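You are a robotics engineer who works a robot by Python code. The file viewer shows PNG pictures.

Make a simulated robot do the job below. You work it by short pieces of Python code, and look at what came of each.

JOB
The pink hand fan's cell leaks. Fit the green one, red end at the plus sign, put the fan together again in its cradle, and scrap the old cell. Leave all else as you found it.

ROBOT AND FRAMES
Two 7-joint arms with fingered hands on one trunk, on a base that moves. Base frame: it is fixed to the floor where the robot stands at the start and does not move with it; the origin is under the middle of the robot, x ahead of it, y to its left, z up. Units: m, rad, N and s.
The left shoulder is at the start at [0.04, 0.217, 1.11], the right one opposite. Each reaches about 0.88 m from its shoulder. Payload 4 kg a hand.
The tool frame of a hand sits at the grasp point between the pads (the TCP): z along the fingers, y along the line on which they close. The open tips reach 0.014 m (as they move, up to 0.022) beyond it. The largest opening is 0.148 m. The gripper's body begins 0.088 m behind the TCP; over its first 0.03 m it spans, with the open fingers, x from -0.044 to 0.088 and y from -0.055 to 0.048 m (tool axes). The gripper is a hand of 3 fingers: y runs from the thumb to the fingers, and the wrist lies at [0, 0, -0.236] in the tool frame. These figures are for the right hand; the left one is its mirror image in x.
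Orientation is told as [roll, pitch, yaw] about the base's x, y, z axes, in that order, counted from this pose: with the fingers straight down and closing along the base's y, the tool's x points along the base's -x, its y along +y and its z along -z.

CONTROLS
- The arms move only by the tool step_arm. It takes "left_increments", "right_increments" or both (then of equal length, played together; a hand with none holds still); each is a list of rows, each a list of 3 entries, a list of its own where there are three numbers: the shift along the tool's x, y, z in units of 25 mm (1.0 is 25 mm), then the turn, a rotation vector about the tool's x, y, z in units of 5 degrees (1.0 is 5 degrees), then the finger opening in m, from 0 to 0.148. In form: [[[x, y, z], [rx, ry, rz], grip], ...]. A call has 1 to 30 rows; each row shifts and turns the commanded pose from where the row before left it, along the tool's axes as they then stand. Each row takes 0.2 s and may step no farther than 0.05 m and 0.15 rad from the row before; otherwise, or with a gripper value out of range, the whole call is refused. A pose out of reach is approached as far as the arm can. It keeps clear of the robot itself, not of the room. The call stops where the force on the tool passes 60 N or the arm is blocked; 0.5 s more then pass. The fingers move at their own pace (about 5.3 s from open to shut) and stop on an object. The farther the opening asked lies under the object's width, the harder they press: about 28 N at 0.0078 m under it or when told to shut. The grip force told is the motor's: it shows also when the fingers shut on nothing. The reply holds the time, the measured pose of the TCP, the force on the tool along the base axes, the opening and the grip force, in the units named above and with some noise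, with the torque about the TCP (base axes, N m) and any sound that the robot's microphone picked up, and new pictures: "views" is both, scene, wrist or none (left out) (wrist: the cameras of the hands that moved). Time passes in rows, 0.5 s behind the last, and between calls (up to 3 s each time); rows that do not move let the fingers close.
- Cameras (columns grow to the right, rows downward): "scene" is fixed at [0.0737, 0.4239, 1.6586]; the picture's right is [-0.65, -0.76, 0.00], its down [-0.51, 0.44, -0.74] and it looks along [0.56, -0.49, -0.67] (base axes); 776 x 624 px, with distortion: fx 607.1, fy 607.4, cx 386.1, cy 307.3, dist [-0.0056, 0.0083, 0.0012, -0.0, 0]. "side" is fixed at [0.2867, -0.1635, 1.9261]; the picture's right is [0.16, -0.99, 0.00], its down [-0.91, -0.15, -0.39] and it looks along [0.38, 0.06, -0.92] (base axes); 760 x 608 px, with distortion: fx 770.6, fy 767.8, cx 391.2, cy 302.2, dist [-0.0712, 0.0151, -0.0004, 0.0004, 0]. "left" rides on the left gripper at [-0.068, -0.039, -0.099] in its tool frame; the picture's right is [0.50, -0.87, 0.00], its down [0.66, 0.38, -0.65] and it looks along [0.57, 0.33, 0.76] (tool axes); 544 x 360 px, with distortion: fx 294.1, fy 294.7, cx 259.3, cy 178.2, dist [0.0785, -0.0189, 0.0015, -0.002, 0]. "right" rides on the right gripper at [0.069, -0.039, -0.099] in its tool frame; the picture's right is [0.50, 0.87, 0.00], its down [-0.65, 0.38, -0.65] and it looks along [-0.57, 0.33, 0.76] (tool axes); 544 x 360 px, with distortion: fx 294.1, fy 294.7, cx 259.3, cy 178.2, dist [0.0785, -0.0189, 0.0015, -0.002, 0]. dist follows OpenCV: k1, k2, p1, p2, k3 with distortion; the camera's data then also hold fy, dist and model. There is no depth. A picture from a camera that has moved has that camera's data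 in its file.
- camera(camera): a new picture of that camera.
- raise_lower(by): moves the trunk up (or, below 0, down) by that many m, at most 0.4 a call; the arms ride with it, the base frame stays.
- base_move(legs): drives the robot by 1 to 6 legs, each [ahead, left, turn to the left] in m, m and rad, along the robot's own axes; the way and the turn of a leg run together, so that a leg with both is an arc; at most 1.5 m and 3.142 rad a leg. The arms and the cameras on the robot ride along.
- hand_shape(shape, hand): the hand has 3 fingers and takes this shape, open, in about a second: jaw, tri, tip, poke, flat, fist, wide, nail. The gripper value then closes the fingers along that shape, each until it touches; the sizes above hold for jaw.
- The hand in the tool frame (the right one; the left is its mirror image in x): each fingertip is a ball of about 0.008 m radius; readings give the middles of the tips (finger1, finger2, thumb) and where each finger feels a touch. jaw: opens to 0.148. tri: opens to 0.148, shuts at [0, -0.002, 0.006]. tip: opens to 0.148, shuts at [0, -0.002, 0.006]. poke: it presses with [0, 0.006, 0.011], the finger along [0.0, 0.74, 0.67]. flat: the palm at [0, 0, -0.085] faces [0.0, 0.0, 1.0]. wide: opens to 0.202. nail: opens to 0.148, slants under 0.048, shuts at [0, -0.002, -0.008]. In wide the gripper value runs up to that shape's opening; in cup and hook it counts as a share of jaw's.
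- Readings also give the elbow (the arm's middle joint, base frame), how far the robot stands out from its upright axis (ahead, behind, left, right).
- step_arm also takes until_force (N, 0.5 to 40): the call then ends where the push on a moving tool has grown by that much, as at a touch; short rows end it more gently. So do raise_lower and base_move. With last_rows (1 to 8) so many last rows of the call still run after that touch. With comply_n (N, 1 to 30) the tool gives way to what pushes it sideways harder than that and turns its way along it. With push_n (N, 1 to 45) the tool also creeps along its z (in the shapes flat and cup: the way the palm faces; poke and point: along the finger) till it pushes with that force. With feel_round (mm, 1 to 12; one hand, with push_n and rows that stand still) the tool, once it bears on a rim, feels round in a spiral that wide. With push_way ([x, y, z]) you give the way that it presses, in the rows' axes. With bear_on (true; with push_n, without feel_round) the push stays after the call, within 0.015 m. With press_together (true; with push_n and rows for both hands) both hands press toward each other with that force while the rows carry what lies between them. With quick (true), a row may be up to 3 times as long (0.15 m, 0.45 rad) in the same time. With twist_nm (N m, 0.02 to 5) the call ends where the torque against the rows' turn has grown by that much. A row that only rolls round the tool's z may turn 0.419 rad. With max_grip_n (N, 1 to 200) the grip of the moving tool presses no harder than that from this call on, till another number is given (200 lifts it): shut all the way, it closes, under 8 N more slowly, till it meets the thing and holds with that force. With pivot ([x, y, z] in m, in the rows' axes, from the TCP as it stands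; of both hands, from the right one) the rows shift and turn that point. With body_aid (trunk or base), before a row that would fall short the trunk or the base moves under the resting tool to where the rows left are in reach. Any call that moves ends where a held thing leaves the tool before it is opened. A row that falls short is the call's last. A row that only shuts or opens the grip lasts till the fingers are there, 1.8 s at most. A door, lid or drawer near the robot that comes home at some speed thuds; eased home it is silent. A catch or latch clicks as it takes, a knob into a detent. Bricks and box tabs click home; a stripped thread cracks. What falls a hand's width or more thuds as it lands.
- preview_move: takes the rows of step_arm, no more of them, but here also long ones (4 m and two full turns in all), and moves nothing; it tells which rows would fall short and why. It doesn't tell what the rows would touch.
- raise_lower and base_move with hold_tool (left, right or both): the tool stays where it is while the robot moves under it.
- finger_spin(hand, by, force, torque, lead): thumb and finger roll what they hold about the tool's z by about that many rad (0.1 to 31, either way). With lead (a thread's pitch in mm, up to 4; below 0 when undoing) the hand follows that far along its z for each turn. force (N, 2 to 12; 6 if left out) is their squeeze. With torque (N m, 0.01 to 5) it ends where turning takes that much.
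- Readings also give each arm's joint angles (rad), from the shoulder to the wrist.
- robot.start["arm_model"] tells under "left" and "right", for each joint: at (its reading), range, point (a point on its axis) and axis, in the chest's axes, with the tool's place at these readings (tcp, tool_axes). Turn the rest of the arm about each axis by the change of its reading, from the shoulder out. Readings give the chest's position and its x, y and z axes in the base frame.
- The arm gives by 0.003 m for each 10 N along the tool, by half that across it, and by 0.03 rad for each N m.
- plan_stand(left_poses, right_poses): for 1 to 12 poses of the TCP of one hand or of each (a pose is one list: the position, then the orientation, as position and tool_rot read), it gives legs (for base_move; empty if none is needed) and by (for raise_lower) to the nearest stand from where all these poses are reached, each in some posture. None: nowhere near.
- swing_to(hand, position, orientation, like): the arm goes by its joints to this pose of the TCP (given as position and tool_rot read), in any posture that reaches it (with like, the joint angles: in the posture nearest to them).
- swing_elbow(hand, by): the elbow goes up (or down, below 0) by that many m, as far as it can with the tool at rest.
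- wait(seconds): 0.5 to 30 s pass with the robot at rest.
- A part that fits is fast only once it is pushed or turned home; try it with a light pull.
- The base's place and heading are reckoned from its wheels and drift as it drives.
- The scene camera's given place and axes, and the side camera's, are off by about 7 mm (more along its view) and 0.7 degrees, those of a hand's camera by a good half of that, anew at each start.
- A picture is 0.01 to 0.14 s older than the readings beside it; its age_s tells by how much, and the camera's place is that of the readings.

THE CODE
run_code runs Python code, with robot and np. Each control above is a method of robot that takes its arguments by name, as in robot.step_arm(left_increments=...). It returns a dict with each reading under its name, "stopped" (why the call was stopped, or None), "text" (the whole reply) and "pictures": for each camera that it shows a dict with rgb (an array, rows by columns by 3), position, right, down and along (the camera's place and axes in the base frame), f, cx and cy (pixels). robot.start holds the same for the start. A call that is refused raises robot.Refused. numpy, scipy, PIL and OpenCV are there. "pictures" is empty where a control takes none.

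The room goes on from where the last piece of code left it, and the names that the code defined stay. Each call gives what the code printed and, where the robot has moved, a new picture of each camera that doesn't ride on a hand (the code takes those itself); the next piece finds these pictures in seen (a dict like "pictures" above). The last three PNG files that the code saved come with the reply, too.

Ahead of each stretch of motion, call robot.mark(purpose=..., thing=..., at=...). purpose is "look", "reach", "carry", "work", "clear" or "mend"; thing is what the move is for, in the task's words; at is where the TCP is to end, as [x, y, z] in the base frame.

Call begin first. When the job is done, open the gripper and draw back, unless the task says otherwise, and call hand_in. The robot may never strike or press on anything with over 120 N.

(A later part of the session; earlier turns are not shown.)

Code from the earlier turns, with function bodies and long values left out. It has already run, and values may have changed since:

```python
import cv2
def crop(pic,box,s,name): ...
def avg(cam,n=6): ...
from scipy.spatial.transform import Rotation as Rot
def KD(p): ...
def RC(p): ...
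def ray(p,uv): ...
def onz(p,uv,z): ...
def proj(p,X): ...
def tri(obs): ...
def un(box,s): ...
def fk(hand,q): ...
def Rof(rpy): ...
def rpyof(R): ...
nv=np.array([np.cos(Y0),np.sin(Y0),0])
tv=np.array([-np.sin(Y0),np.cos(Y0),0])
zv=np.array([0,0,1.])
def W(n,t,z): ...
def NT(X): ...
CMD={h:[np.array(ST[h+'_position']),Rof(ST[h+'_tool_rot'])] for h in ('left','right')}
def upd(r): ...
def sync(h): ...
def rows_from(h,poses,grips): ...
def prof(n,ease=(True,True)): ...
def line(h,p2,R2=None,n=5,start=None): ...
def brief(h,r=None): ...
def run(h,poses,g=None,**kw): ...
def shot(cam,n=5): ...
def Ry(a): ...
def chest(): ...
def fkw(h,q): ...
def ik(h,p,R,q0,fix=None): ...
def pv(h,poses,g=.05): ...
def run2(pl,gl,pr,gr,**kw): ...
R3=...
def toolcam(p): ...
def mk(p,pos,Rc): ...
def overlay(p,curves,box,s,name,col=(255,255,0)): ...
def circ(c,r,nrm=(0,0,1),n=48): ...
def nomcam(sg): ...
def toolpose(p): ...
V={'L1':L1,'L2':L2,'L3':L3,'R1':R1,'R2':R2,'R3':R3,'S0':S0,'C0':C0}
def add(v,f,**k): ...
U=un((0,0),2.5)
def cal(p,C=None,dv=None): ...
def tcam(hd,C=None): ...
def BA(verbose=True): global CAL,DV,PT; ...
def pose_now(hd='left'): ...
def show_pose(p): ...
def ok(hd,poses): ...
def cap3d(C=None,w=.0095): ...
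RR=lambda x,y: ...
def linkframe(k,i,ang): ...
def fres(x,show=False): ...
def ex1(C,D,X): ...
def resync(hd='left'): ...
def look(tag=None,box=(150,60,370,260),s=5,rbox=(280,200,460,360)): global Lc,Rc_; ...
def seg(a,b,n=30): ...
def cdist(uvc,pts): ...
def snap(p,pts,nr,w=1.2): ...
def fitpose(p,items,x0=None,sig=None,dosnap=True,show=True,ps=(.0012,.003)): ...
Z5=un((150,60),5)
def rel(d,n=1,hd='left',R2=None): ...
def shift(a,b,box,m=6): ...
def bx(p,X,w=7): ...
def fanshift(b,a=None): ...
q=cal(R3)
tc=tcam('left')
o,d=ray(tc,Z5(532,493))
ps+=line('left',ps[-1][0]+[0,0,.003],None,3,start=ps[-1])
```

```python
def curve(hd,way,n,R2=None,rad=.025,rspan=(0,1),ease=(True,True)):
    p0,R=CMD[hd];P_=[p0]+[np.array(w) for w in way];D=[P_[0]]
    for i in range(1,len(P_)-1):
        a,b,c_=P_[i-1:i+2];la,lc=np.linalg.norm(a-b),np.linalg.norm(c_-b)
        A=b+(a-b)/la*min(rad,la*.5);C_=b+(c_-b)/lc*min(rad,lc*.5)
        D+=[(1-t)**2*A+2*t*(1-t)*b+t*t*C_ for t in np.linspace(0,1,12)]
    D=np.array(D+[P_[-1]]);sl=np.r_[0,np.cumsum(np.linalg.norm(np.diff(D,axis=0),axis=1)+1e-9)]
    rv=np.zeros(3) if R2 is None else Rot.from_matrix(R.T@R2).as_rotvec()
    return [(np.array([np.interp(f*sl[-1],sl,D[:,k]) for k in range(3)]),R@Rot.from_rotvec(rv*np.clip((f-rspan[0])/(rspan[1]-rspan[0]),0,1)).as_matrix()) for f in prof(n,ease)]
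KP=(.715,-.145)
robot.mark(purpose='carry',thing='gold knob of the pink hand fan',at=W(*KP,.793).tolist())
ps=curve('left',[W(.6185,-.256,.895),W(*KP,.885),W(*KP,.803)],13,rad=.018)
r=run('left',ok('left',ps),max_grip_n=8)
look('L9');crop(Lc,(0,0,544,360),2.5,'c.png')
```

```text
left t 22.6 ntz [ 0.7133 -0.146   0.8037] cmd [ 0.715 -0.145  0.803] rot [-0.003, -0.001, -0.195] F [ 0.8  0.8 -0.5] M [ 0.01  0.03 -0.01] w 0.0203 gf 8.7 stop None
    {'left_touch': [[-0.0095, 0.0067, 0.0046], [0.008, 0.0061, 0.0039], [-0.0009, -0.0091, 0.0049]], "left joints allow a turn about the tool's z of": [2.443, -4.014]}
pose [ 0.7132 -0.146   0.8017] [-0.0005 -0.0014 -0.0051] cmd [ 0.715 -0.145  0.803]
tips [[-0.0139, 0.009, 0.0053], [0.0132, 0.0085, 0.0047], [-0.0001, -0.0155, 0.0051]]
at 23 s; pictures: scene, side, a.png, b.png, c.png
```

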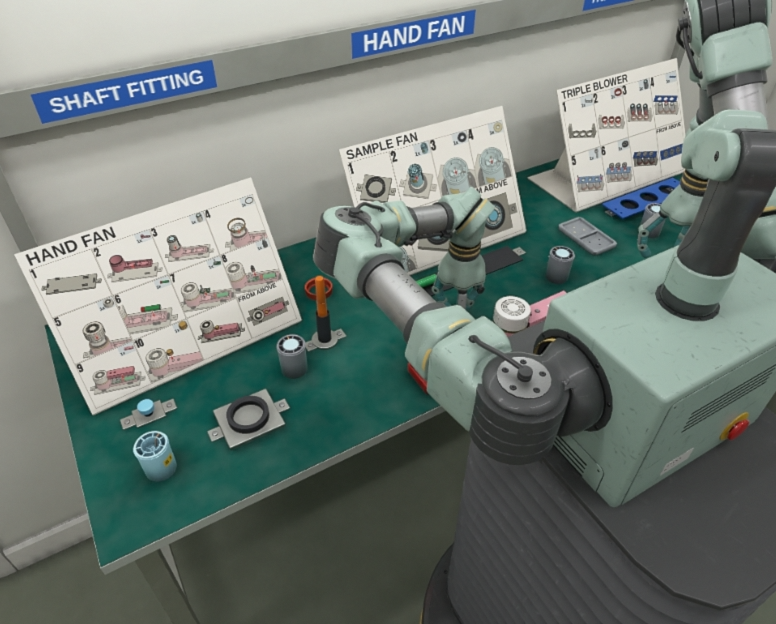

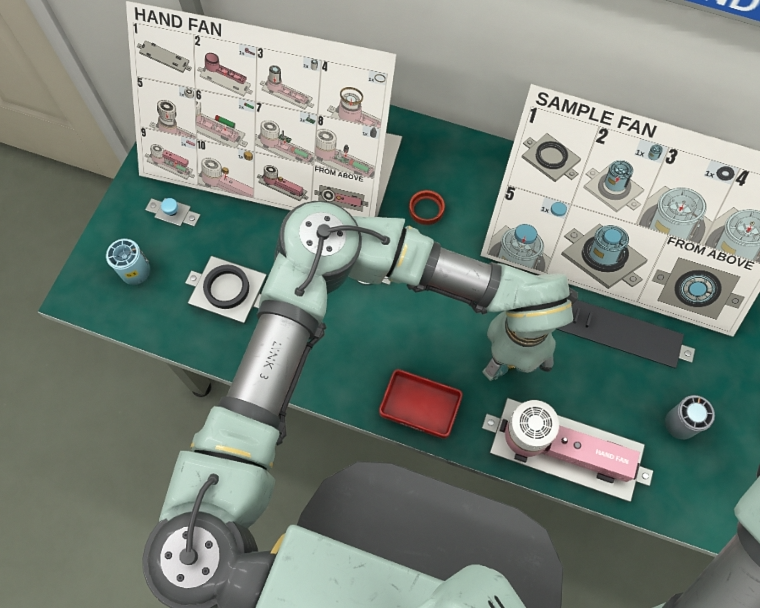

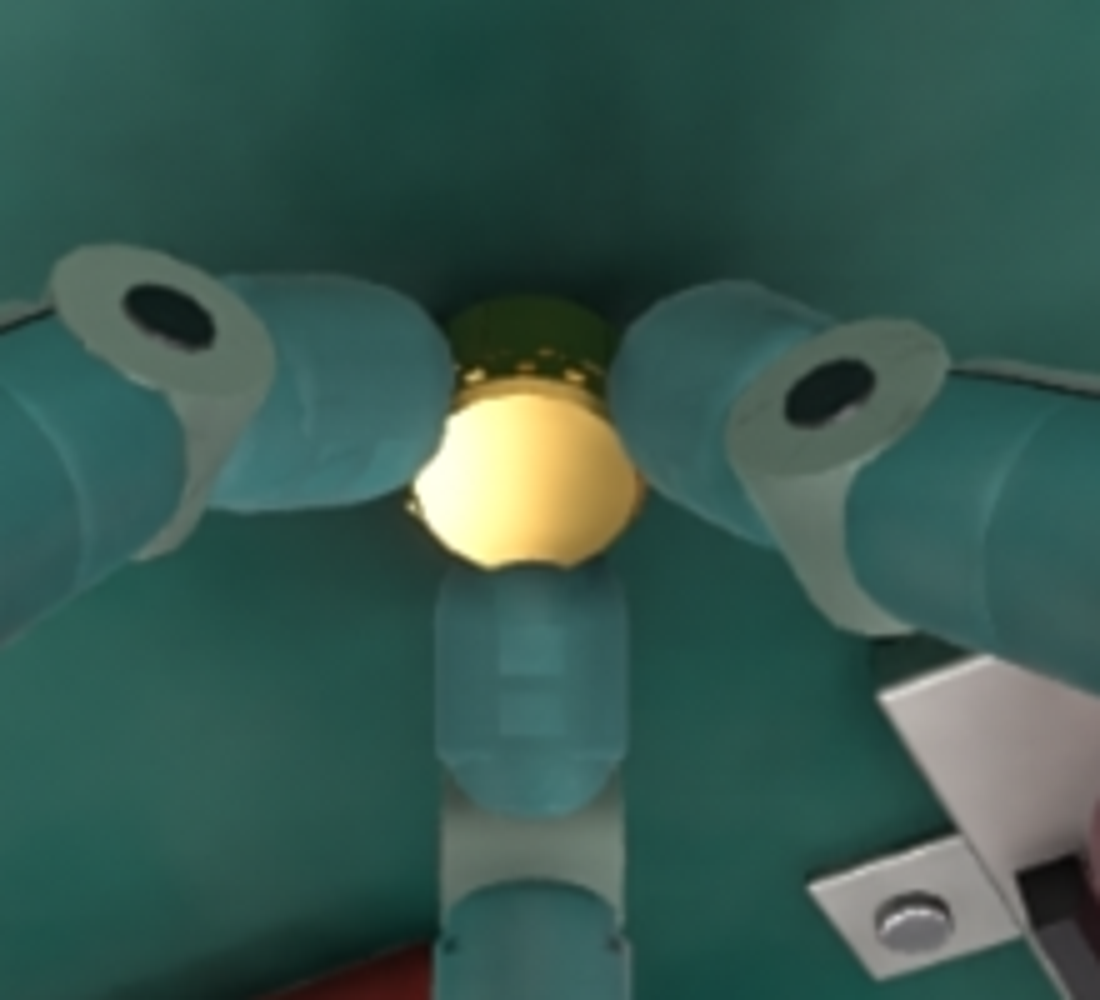

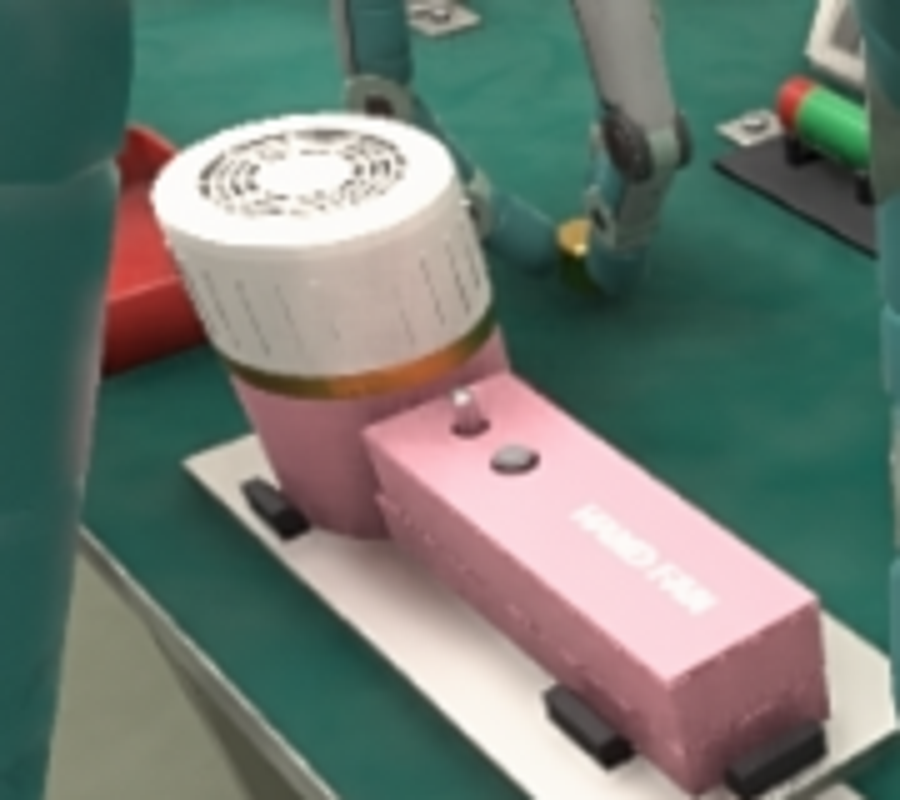

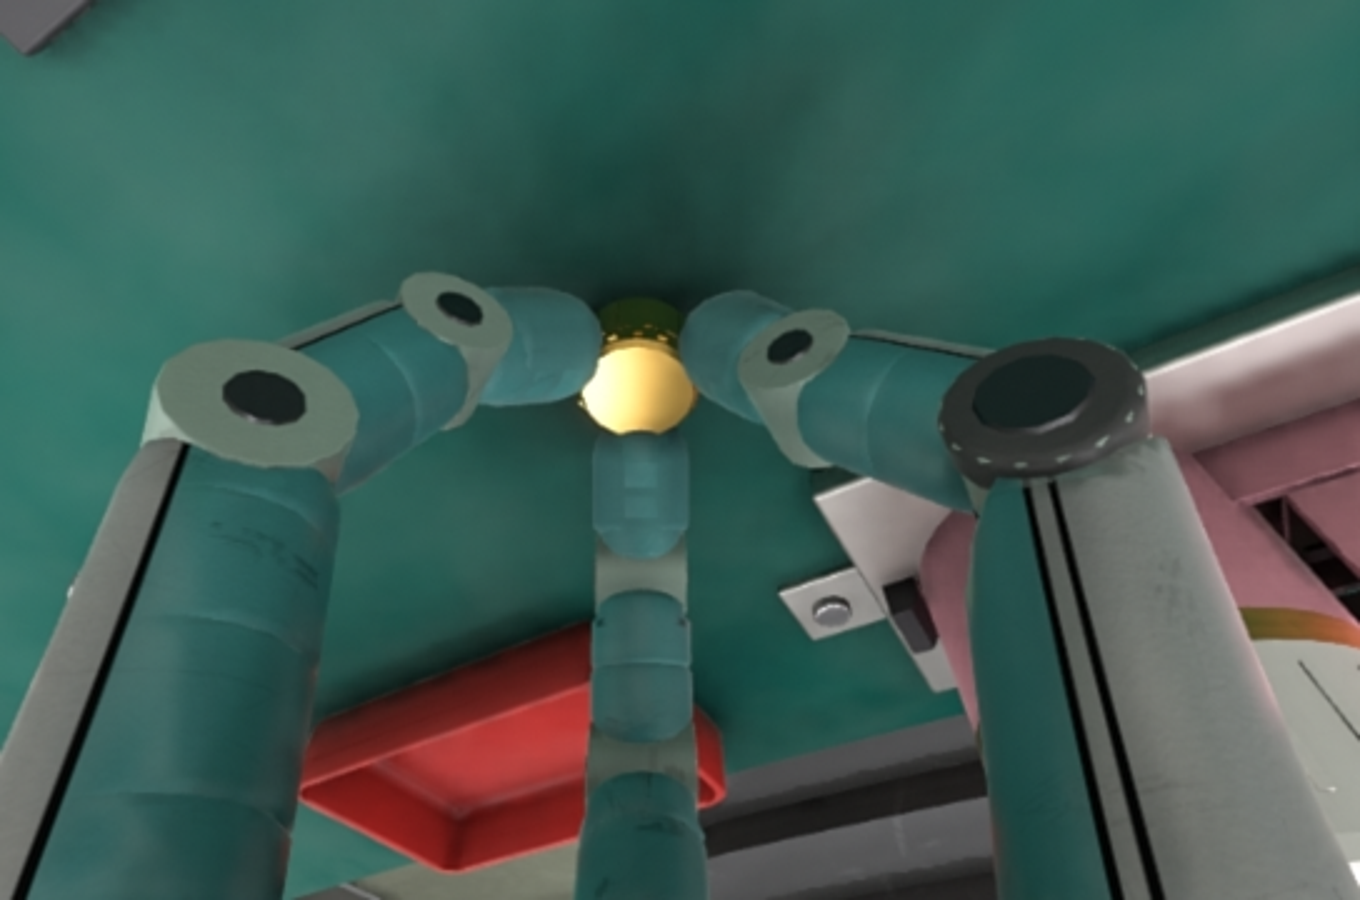

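```python
S9=shot('side');crop(S9,(490,385,660,505),7,'c.png')
r=run('left',rel((0,0,-.013),6),until_force=2.5)
print(r['text'].split('\n')[0:3]); a,R=pose_now();print(NT(a))
if r['stopped']:
    CMD['left'][0][2]=a[2]
    robot.mark(purpose='clear',thing='gold knob of the pink hand fan',at=W(*KP,.87).tolist())
    r=run('left',rel((0,0,0),1),.036)
look('L10')
```

```text
left t 24.2 ntz [ 0.7139 -0.1463  0.7962] cmd [ 0.715 -0.145  0.79 ] rot [-0.001, -0.002, -0.193] F [-0.5 -0.4  1. ] M [ 0.01  0.01 -0.04] w 0.0203 gf 8.0 stop stopped in row 6 (left hand): the force on the tool changed by as much as was asked; the commanded pose now lies on the row's line, as far along as the tool got
    {'left_touch': [[-0.0099, 0.0072, 0.0048], [0.0076, 0.0056, 0.0049], [0.0005, -0.0091, 0.0047]], "left joints allow a turn about the tool's z of": [2.443, -4.014], 'stopped in row 6 (left hand)': "the force on the tool changed by as much as was asked; the commanded pose now lies on the row's line, as far along as the tool got"}
['time: 24.2', 'left_position: [0.674, -0.2772, 0.7962]', 'left_tool_rot: [-0.001, -0.002, -0.193]']
[ 0.7137 -0.1463  0.7965]
left t 25.6 ntz [ 0.7139 -0.1464  0.7958] cmd [ 0.715  -0.145   0.7965] rot [-0.001, -0.004, -0.195] F [ 0.  -0.7 -0.7] M [ 0.04 -0.02  0.01] w 0.0352 gf 0.2 stop None
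    {'left_mean force': [0.14, 0.02, 0.5], 'right_mean force': [-0.03, 0.04, 0.23], "left joints allow a turn about the tool's z of": [2.443, -4.014]}
pose [ 0.7136 -0.1464  0.796 ] [ 0.0002 -0.004  -0.0051] cmd [ 0.715  -0.145   0.7965]
tips [[-0.0227, 0.0138, 0.0057], [0.022, 0.0131, 0.0049], [-0.0005, -0.026, 0.0062]]
at 26 s; pictures: scene, side, c.png, a.png, b.png
```

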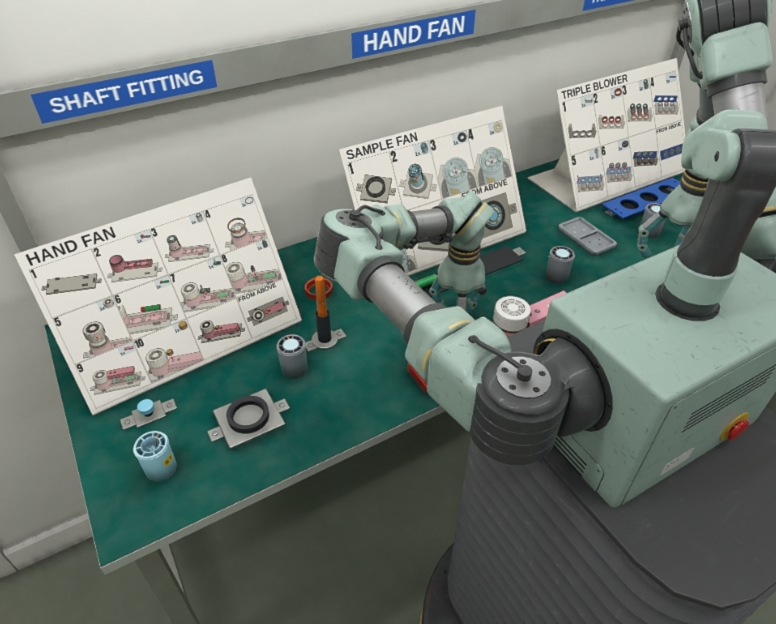

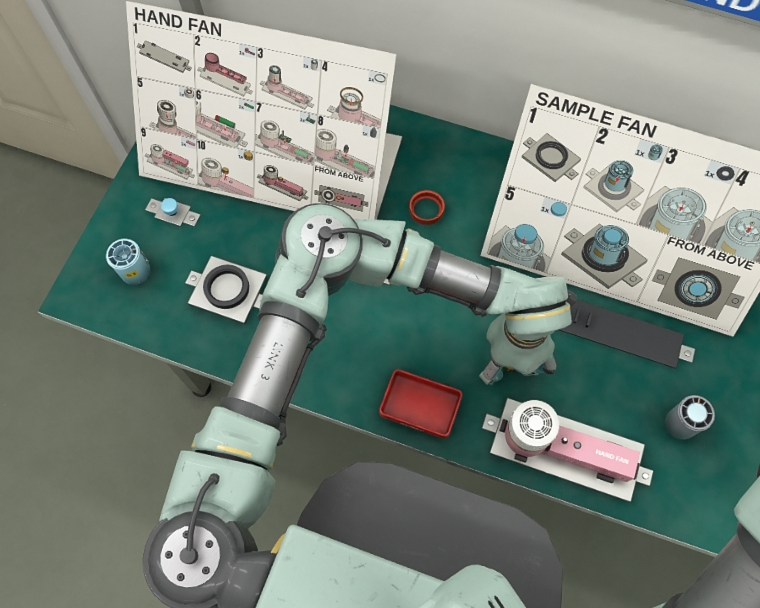

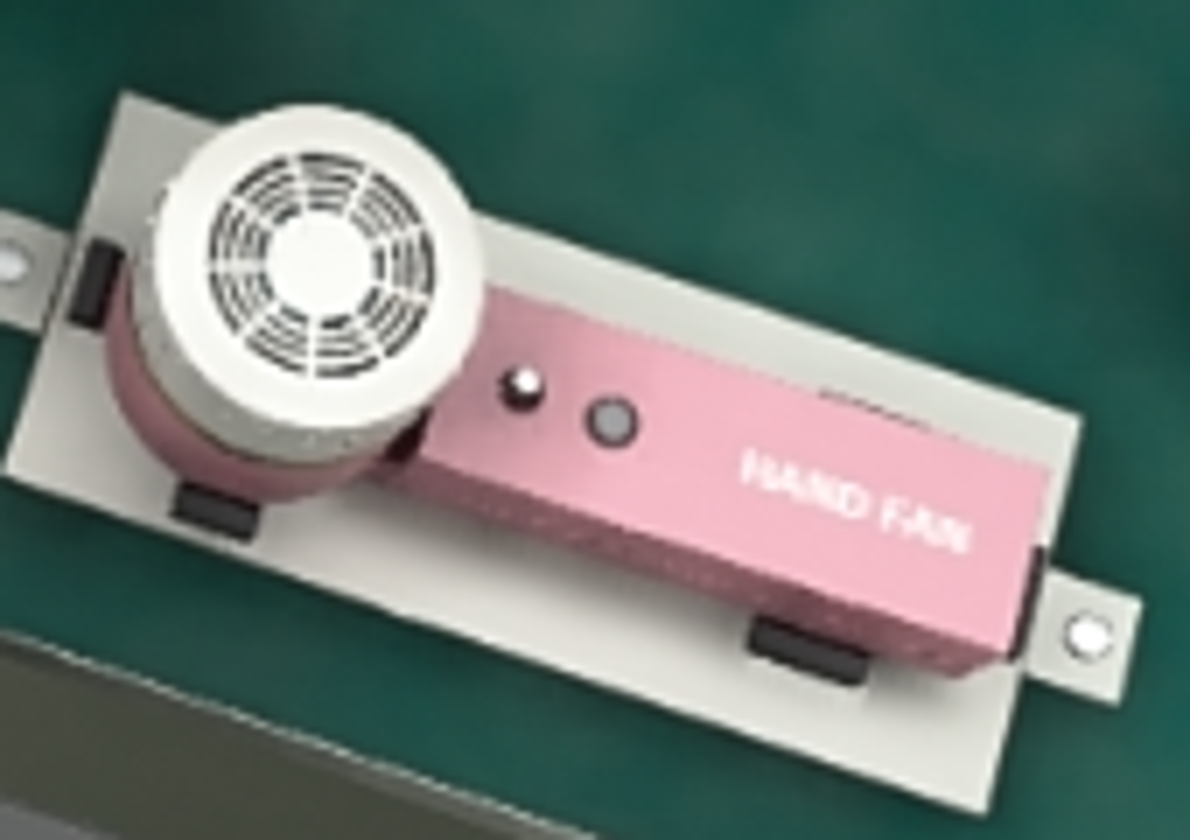

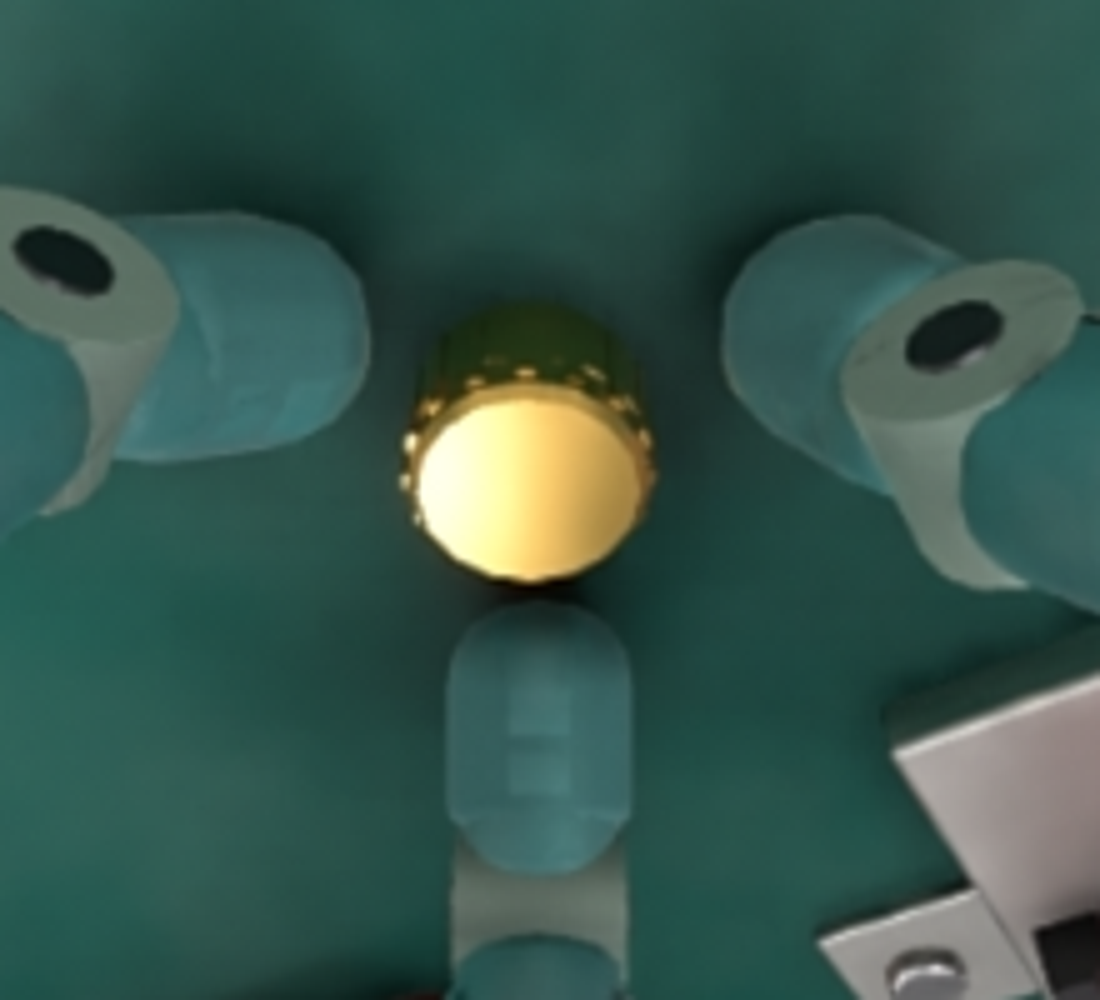

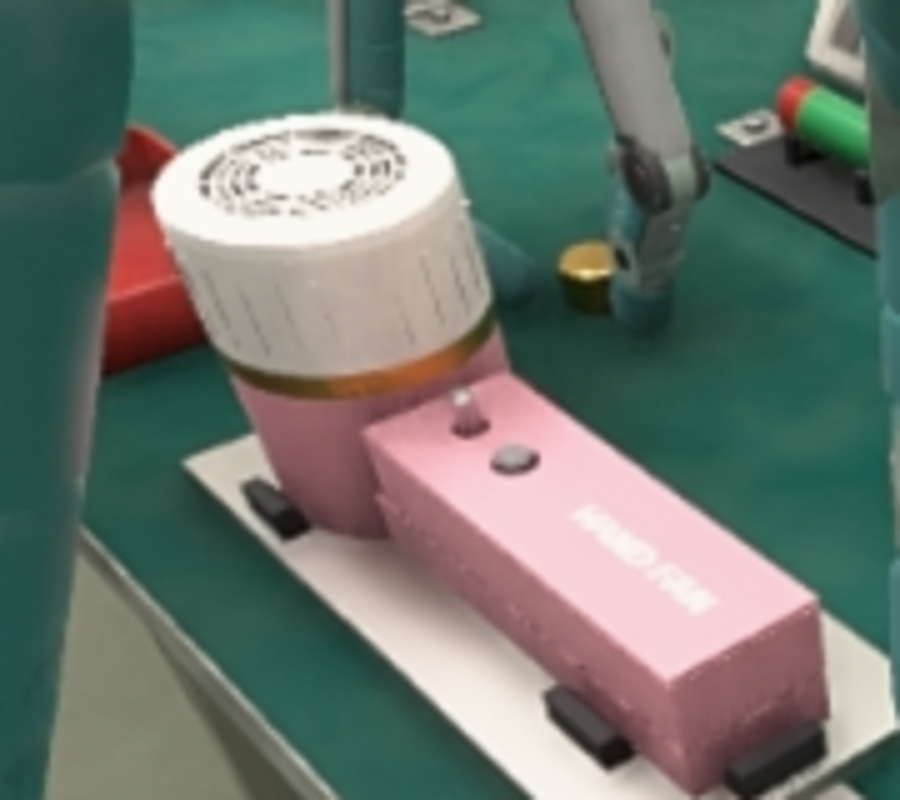

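```python
KCMD=[a.copy() for a in CMD['left']]
CMD['left']=[CMD['left'][0]+W(-.0014,-.0012,-.0003),Rot.from_euler('xyz',[-.001,-.003,-.006]).as_matrix()@CMD['left'][1]]
KCMD=[a.copy() for a in CMD['left']]
Q=np.pi/2
robot.mark(purpose='reach',thing='cover of the pink hand fan',at=W(.6087,-.30,.8195).tolist())
ps=curve('left',[W(.7136,-.1462,.90),W(.6087,-.30,.90),W(.6087,-.30,.855)],16,Ry(Q),rad=.04,rspan=(.15,.95))
r=run('left',ok('left',ps),[.036]*2+[.074]*14)
look('L11');crop(Lc,(0,0,544,360),2.5,'a.png')
```

```text
left t 29.3 ntz [ 0.6094 -0.3012  0.8558] cmd [ 0.6087 -0.3     0.855 ] rot [0.003, -0.003, 1.382] F [-0.3 -0.7 -1. ] M [0.   0.05 0.02] w 0.073 gf 0.0 stop None
    {"left joints allow a turn about the tool's z of": [4.189, -2.094]}
pose [ 0.609  -0.3007  0.8553] [ 0.0011 -0.0025  1.5714] cmd [ 0.6087 -0.3     0.855 ]
tips [[-0.0382, 0.022, 0.0061], [0.0385, 0.0235, 0.0056], [0.0002, -0.0449, 0.0054]]
at 29 s; pictures: scene, side, b.png, a.png
```

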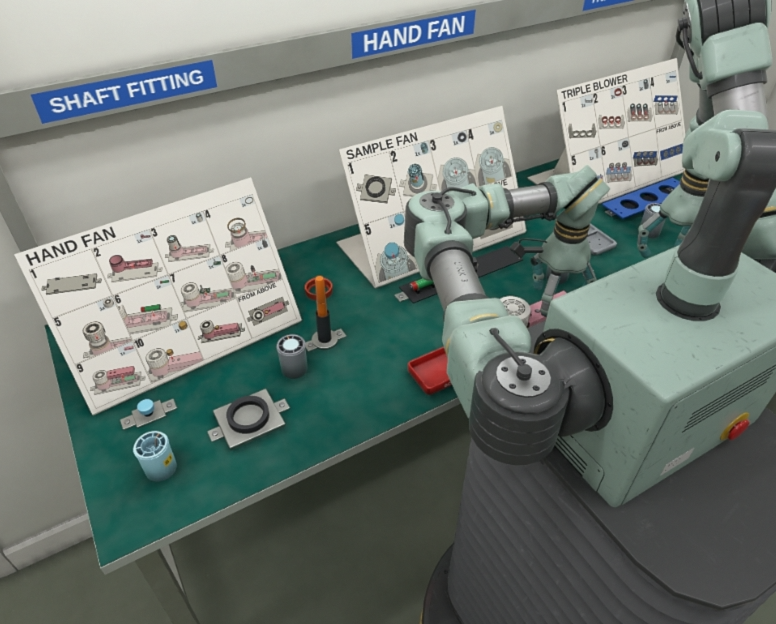

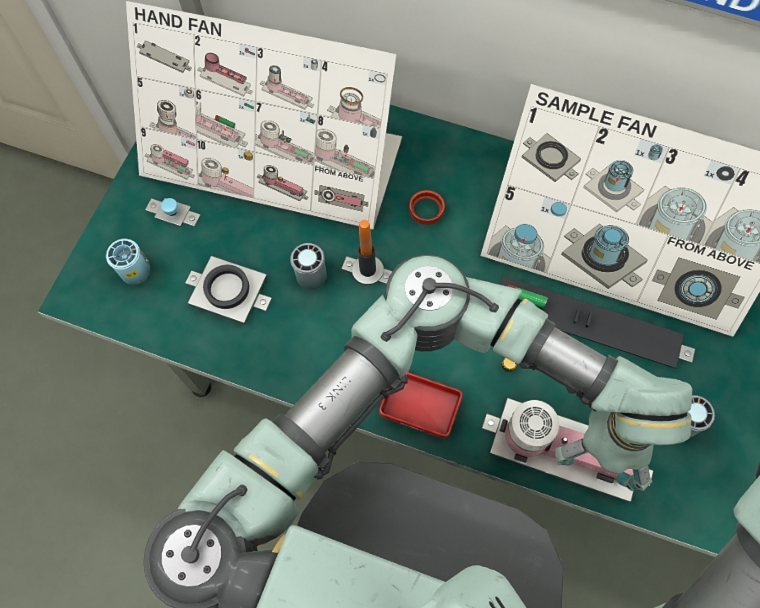

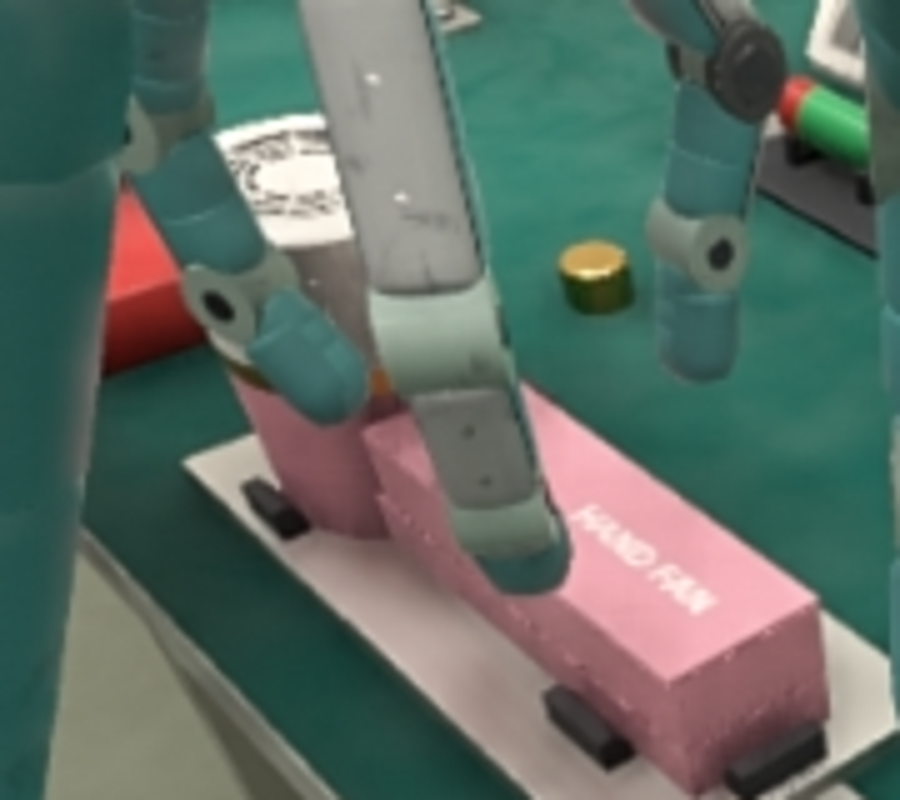

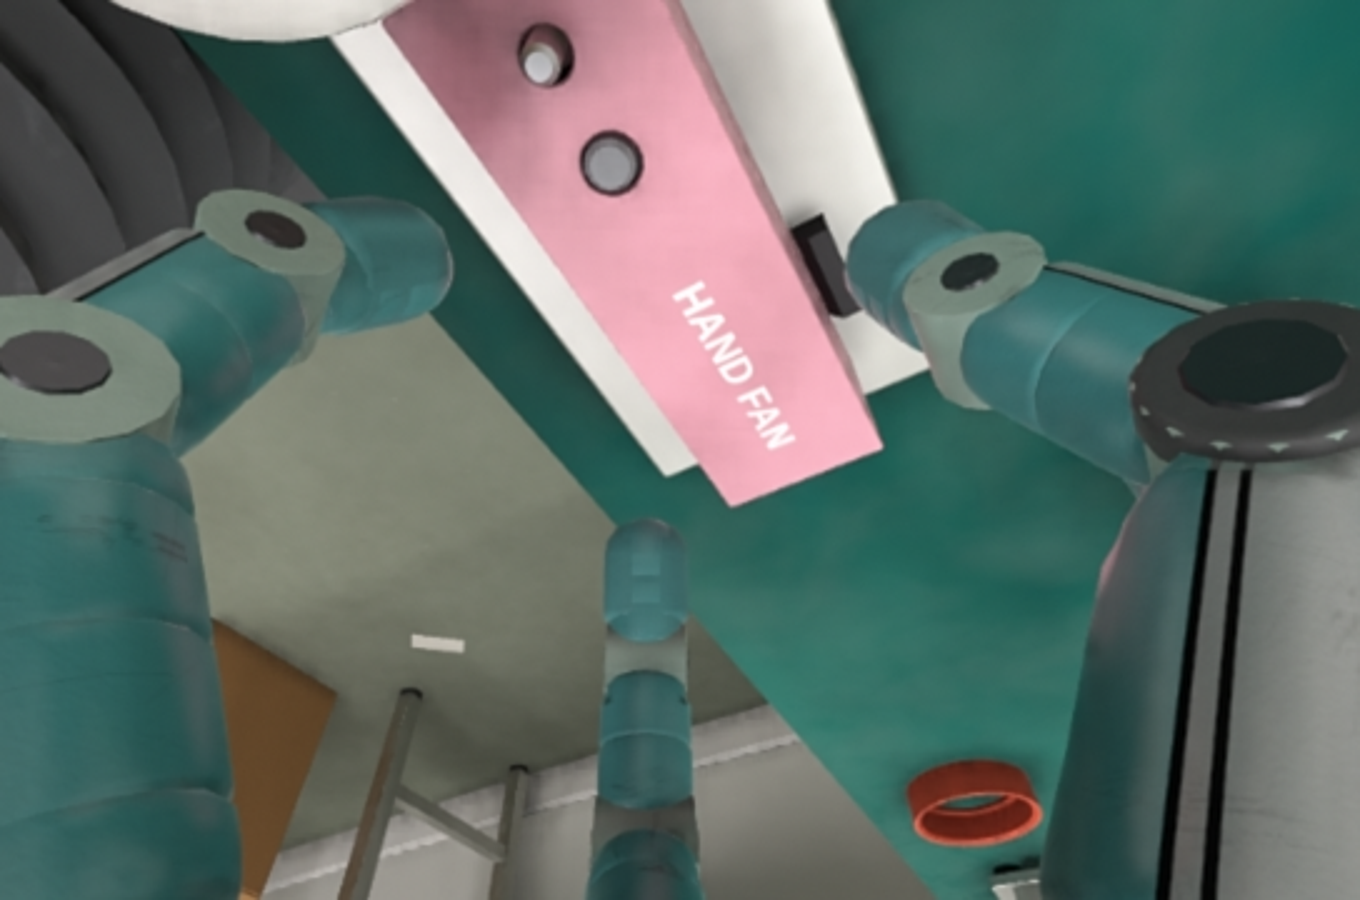

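```python
L11=V['L11'];q=cal(L11)
for k,a,z in [('lid_nr',(731,507),.8218),('lid_fr',(884,448),.8218),('plate_nr',(668,477),.786),('hole1',(546,55),.8218),('hole2',(611,163),.8218),('shaft',(540,66),.832),('edgeN',(390,33),.8218),('edgeF',(668,5),.8218)]:
    print(k,NT(onz(q,U(*a),z)), NT(PT[k]) if k in PT else '')
add('L11',U,plate_nr=(668,477))
add('L9',Z5,plate_fl=(877,697),earL_f=(806,886),earL_n=(879,982));add('L9',U,mat_nl=(29,55),plate_nl=(936,692))
add('L10',Z5,plate_fl=(891,752),earL_f=(817,942))
BA()
```

```text
lid_nr [ 0.5983 -0.362   0.8218] [ 0.5982 -0.3621  0.8206]
lid_fr [ 0.638  -0.3618  0.8218] [ 0.6379 -0.3618  0.8205]
plate_nr [ 0.5739 -0.3748  0.786 ] [ 0.5735 -0.3737  0.7862]
hole1 [ 0.6166 -0.2544  0.8218] 
hole2 [ 0.6168 -0.2737  0.8218] 
shaft [ 0.6173 -0.2537  0.832 ] 
edgeN [ 0.5971 -0.2403  0.8218] 
edgeF [ 0.6368 -0.258   0.8218] 
L1 rms 0.24 []
L2 rms 0.29 [('mat_nl', array([0. , 0.9]))]
L3 rms 0.5 [('head', array([0.1, 1.1])), ('plate_fl', array([-1. , -0.9]))]
R2 rms 0.39 [('motor', array([-0. ,  1.1]))]
R3 rms 0.43 [('lid_fr', array([0. , 1.4]))]
R1 rms 0.39 [('knob', array([ 1.4, -0.2]))]
S0 rms 0.26 []
C0 rms 0.23 []
L4 rms 0.34 []
L5 rms 0.23 []
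L11 rms 0.04 []
L9 rms 0.26 []
L10 rms 0.18 []
left [-0.0098 -0.0764 -0.0187] [-0.0098 -0.0769 -0.0181]
right [ 0.0098 -0.0769 -0.0176] [ 0.0098 -0.0774 -0.0181]
left [-0.0003  0.0018  0.0031  0.0012 -0.0052  0.0051] [0.0002 0.0003 0.0002 0.0015 0.0014 0.0011]
right [-0.0024  0.0008  0.0026 -0.0014  0.0023  0.0013] [0.0003 0.0009 0.0008 0.0019 0.0015 0.0013]
side [-0.0009 -0.0026  0.003   0.0102  0.0077  0.0043] [0.0042 0.0046 0.0022 0.0037 0.0035 0.002 ]
scene [-0.0049 -0.0004  0.0081  0.0172  0.0018  0.0067] [0.0047 0.0045 0.0046 0.0036 0.0039 0.0031]
L1 [ 0.      0.0002 -0.0001  0.      0.0003  0.0002]
L2 [-0.0001 -0.     -0.0001 -0.     -0.0007  0.001 ]
L3 [-0.0001 -0.0002  0.0005 -0.     -0.0003 -0.0003]
R2 [-0.0001 -0.0001  0.0001  0.0002  0.     -0.0001]
R3 [ 0.0001  0.0001 -0.0001 -0.0005  0.0007  0.0003]
R1 [-0.      0.      0.      0.0002 -0.0005  0.0002]
L4 [-0.0005 -0.0001  0.0002  0.0007 -0.0012  0.0006]
L5 [ 0.0002  0.0009 -0.0004  0.0001  0.0014  0.0002]
L11 [-0.0001  0.0004 -0.0002 -0.0007  0.0008 -0.    ]
L9 [ 0.0002 -0.0006  0.0009  0.0006 -0.0001 -0.001 ]
L10 [ 0.0003 -0.0003 -0.0005 -0.0011  0.      0.0002]
board_r [ 0.8866 -0.4671  0.7777]
button [ 0.6175 -0.2732  0.8226]
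earL_f [ 0.6282 -0.1364  0.7808]
earL_n [ 0.6043 -0.1366  0.7809]
earR_f [ 0.6291 -0.3957  0.781 ]
earR_n [ 0.6062 -0.3957  0.781 ]
head [ 0.6171 -0.2039  0.8632]
knob [ 0.6172 -0.2535  0.8345]
lid_fr [ 0.6379 -0.3615  0.82  ]
lid_nl [ 0.598  -0.2377  0.8206]
lid_nr [ 0.5981 -0.362   0.8202]
mat_nl [ 0.7965 -0.0927  0.78  ]
matearR_f [ 0.8403 -0.4143  0.7808]
matearR_n [ 0.817  -0.4158  0.7807]
matear_f [ 0.8375 -0.0698  0.7809]
matear_n [ 0.8143 -0.0703  0.7808]
motor [ 0.7153 -0.4199  0.8458]
plate_fl [ 0.6611 -0.1585  0.7855]
plate_fr [ 0.6622 -0.3727  0.786 ]
plate_nl [ 0.5719 -0.1591  0.7857]
plate_nr [ 0.5734 -0.3736  0.7859]
at 29 s; pictures: none, as the robot has not moved
```

```python
r=run('left',ok('left',line('left',W(.6078,-.2995,.819),Ry(Q+.008),6)),.070,until_force=5)
if not r['stopped']:
    r=run('left',rel((0,0,0),3),.045,max_grip_n=8)
look('L12');crop(Lc,(0,0,544,360),2.5,'a.png');fanshift(Rc_,V['L10r'])
```

```text
left t 31.2 ntz [ 0.6093 -0.3002  0.8199] cmd [ 0.6078 -0.2995  0.819 ] rot [0.003, -0.002, 1.391] F [0.1 0.1 0. ] M [-0.06  0.02  0.  ] w 0.0699 gf 0.1 stop None
    {"left joints allow a turn about the tool's z of": [4.363, -2.094]}
left t 32.7 ntz [ 0.6091 -0.3004  0.82  ] cmd [ 0.6078 -0.2995  0.819 ] rot [0.003, -0.002, 1.391] F [-1.3 -0.1  0.3] M [0.   0.   0.02] w 0.0502 gf 7.7 stop None
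    {'left_mean force': [0.27, 0.09, 0.2], 'left_touch': [[-0.0247, 0.0101, 0.0053], [0.0239, 0.0094, 0.0047], [-0.0002, -0.0308, 0.0063]], 'right_mean force': [0.29, -0.07, -0.18], "left joints allow a turn about the tool's z of": [4.363, -2.094]}
pose [ 0.6078 -0.2986  0.8217] [ 0.0038 -0.0025  1.5794] cmd [ 0.6078 -0.2995  0.819 ]
tips [[-0.0258, 0.0159, 0.0054], [0.0243, 0.0155, 0.0047], [0.0005, -0.0348, 0.0061]]
plate_nr (array([-0.08, -0.27]), 1.0)
earR_n (array([-0.14,  0.  ]), 1.0)
plate_nl (array([0.14, 0.06]), 1.0)
lid_nr (array([-0.97,  0.48]), 0.95)
lid_fr (array([-0.01, -0.11]), 0.99)
head (array([-3.2 , -0.05]), 0.19)
at 33 s; pictures: scene, side, b.png, a.png
```

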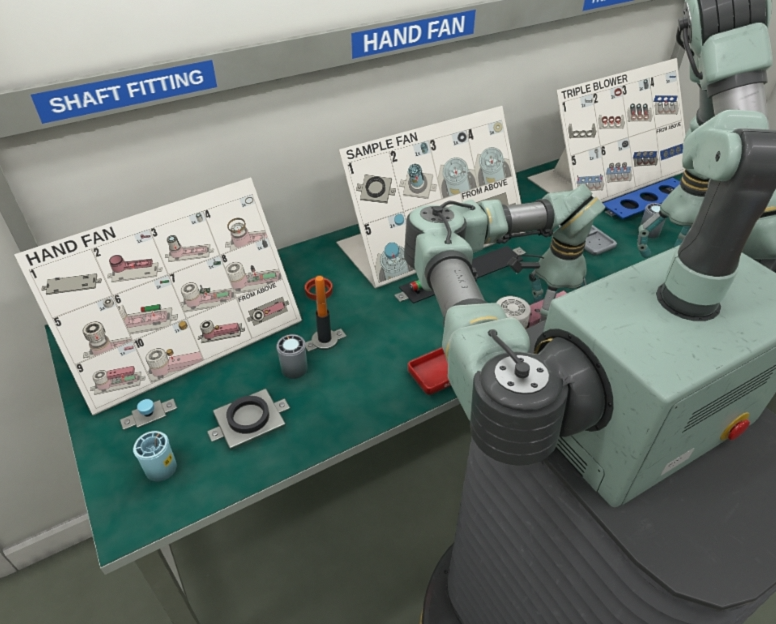

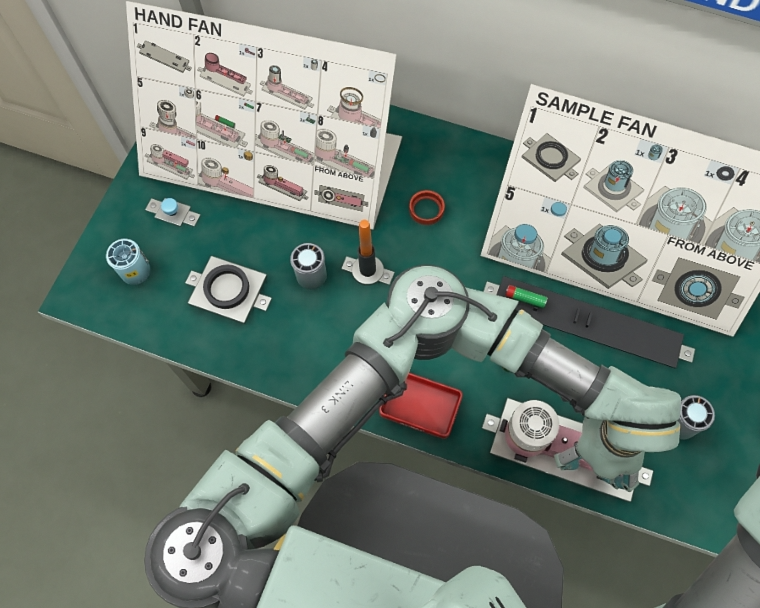

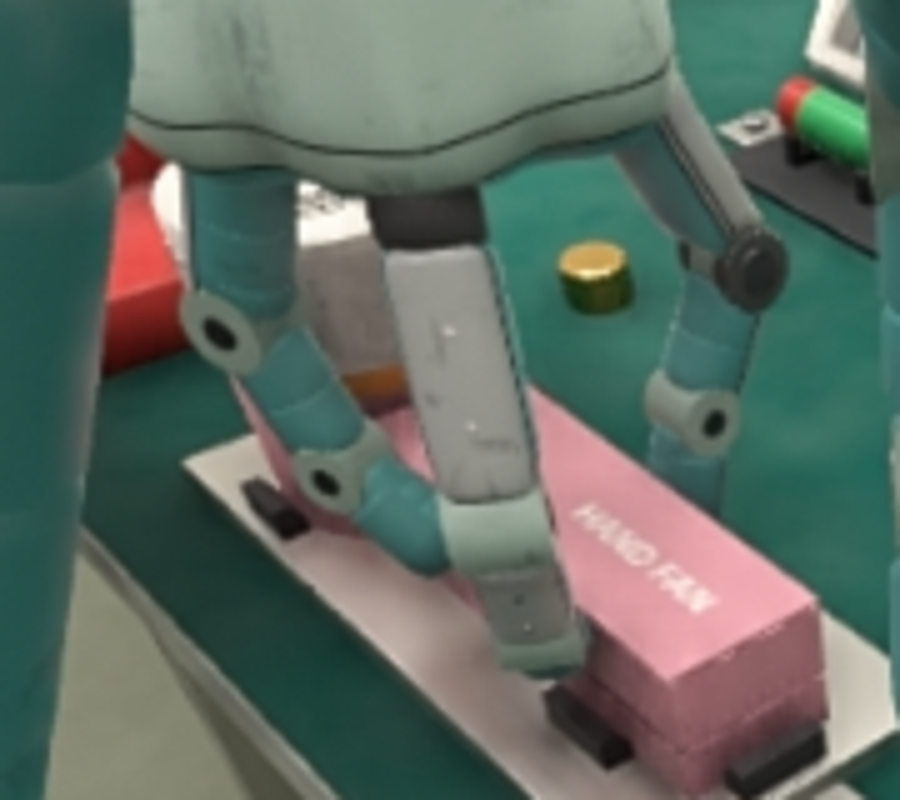

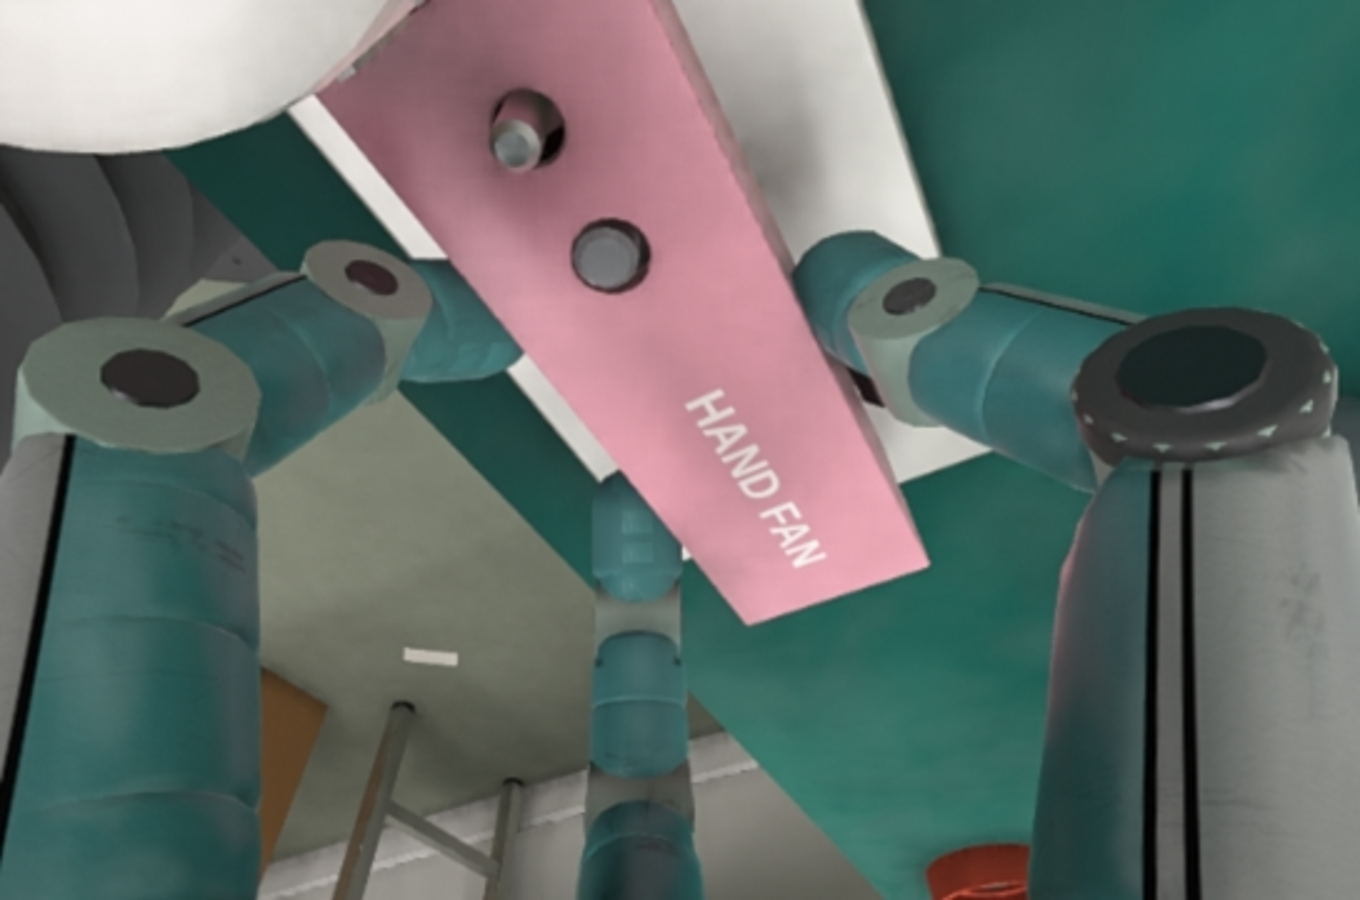

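```python
COV_CMD=[a.copy() for a in CMD['left']]
robot.mark(purpose='work',thing='cover of the pink hand fan',at=W(.6075,-.30,.86).tolist())
ps=rel((-.0004,0,.0015),1);ps+=line('left',ps[-1][0]+W(0,-.0002,.0085),None,5,start=ps[-1])
r=run('left',ps,until_force=6)
look('L13');crop(Lc,(0,0,544,360),2.5,'a.png')
```

```text
left t 34.5 ntz [ 0.6084 -0.3002  0.8303] cmd [ 0.6074 -0.2997  0.829 ] rot [0.005, -0.001, 1.39] F [-0.7 -1.7 -1. ] M [-0.05 -0.02 -0.01] w 0.0502 gf 8.6 stop None
    {'left_touch': [[-0.0229, 0.0098, 0.004], [0.0236, 0.0099, 0.0042], [-0.0003, -0.0299, 0.0064]], "left joints allow a turn about the tool's z of": [4.363, -2.094]}
pose [ 0.6072 -0.3001  0.8295] [ 0.004  -0.0046  1.5787] cmd [ 0.6074 -0.2997  0.829 ]
tips [[-0.023, 0.0165, 0.0037], [0.0231, 0.0156, 0.004], [0.0005, -0.0348, 0.0061]]
at 35 s; pictures: scene, side, b.png, a.png
```

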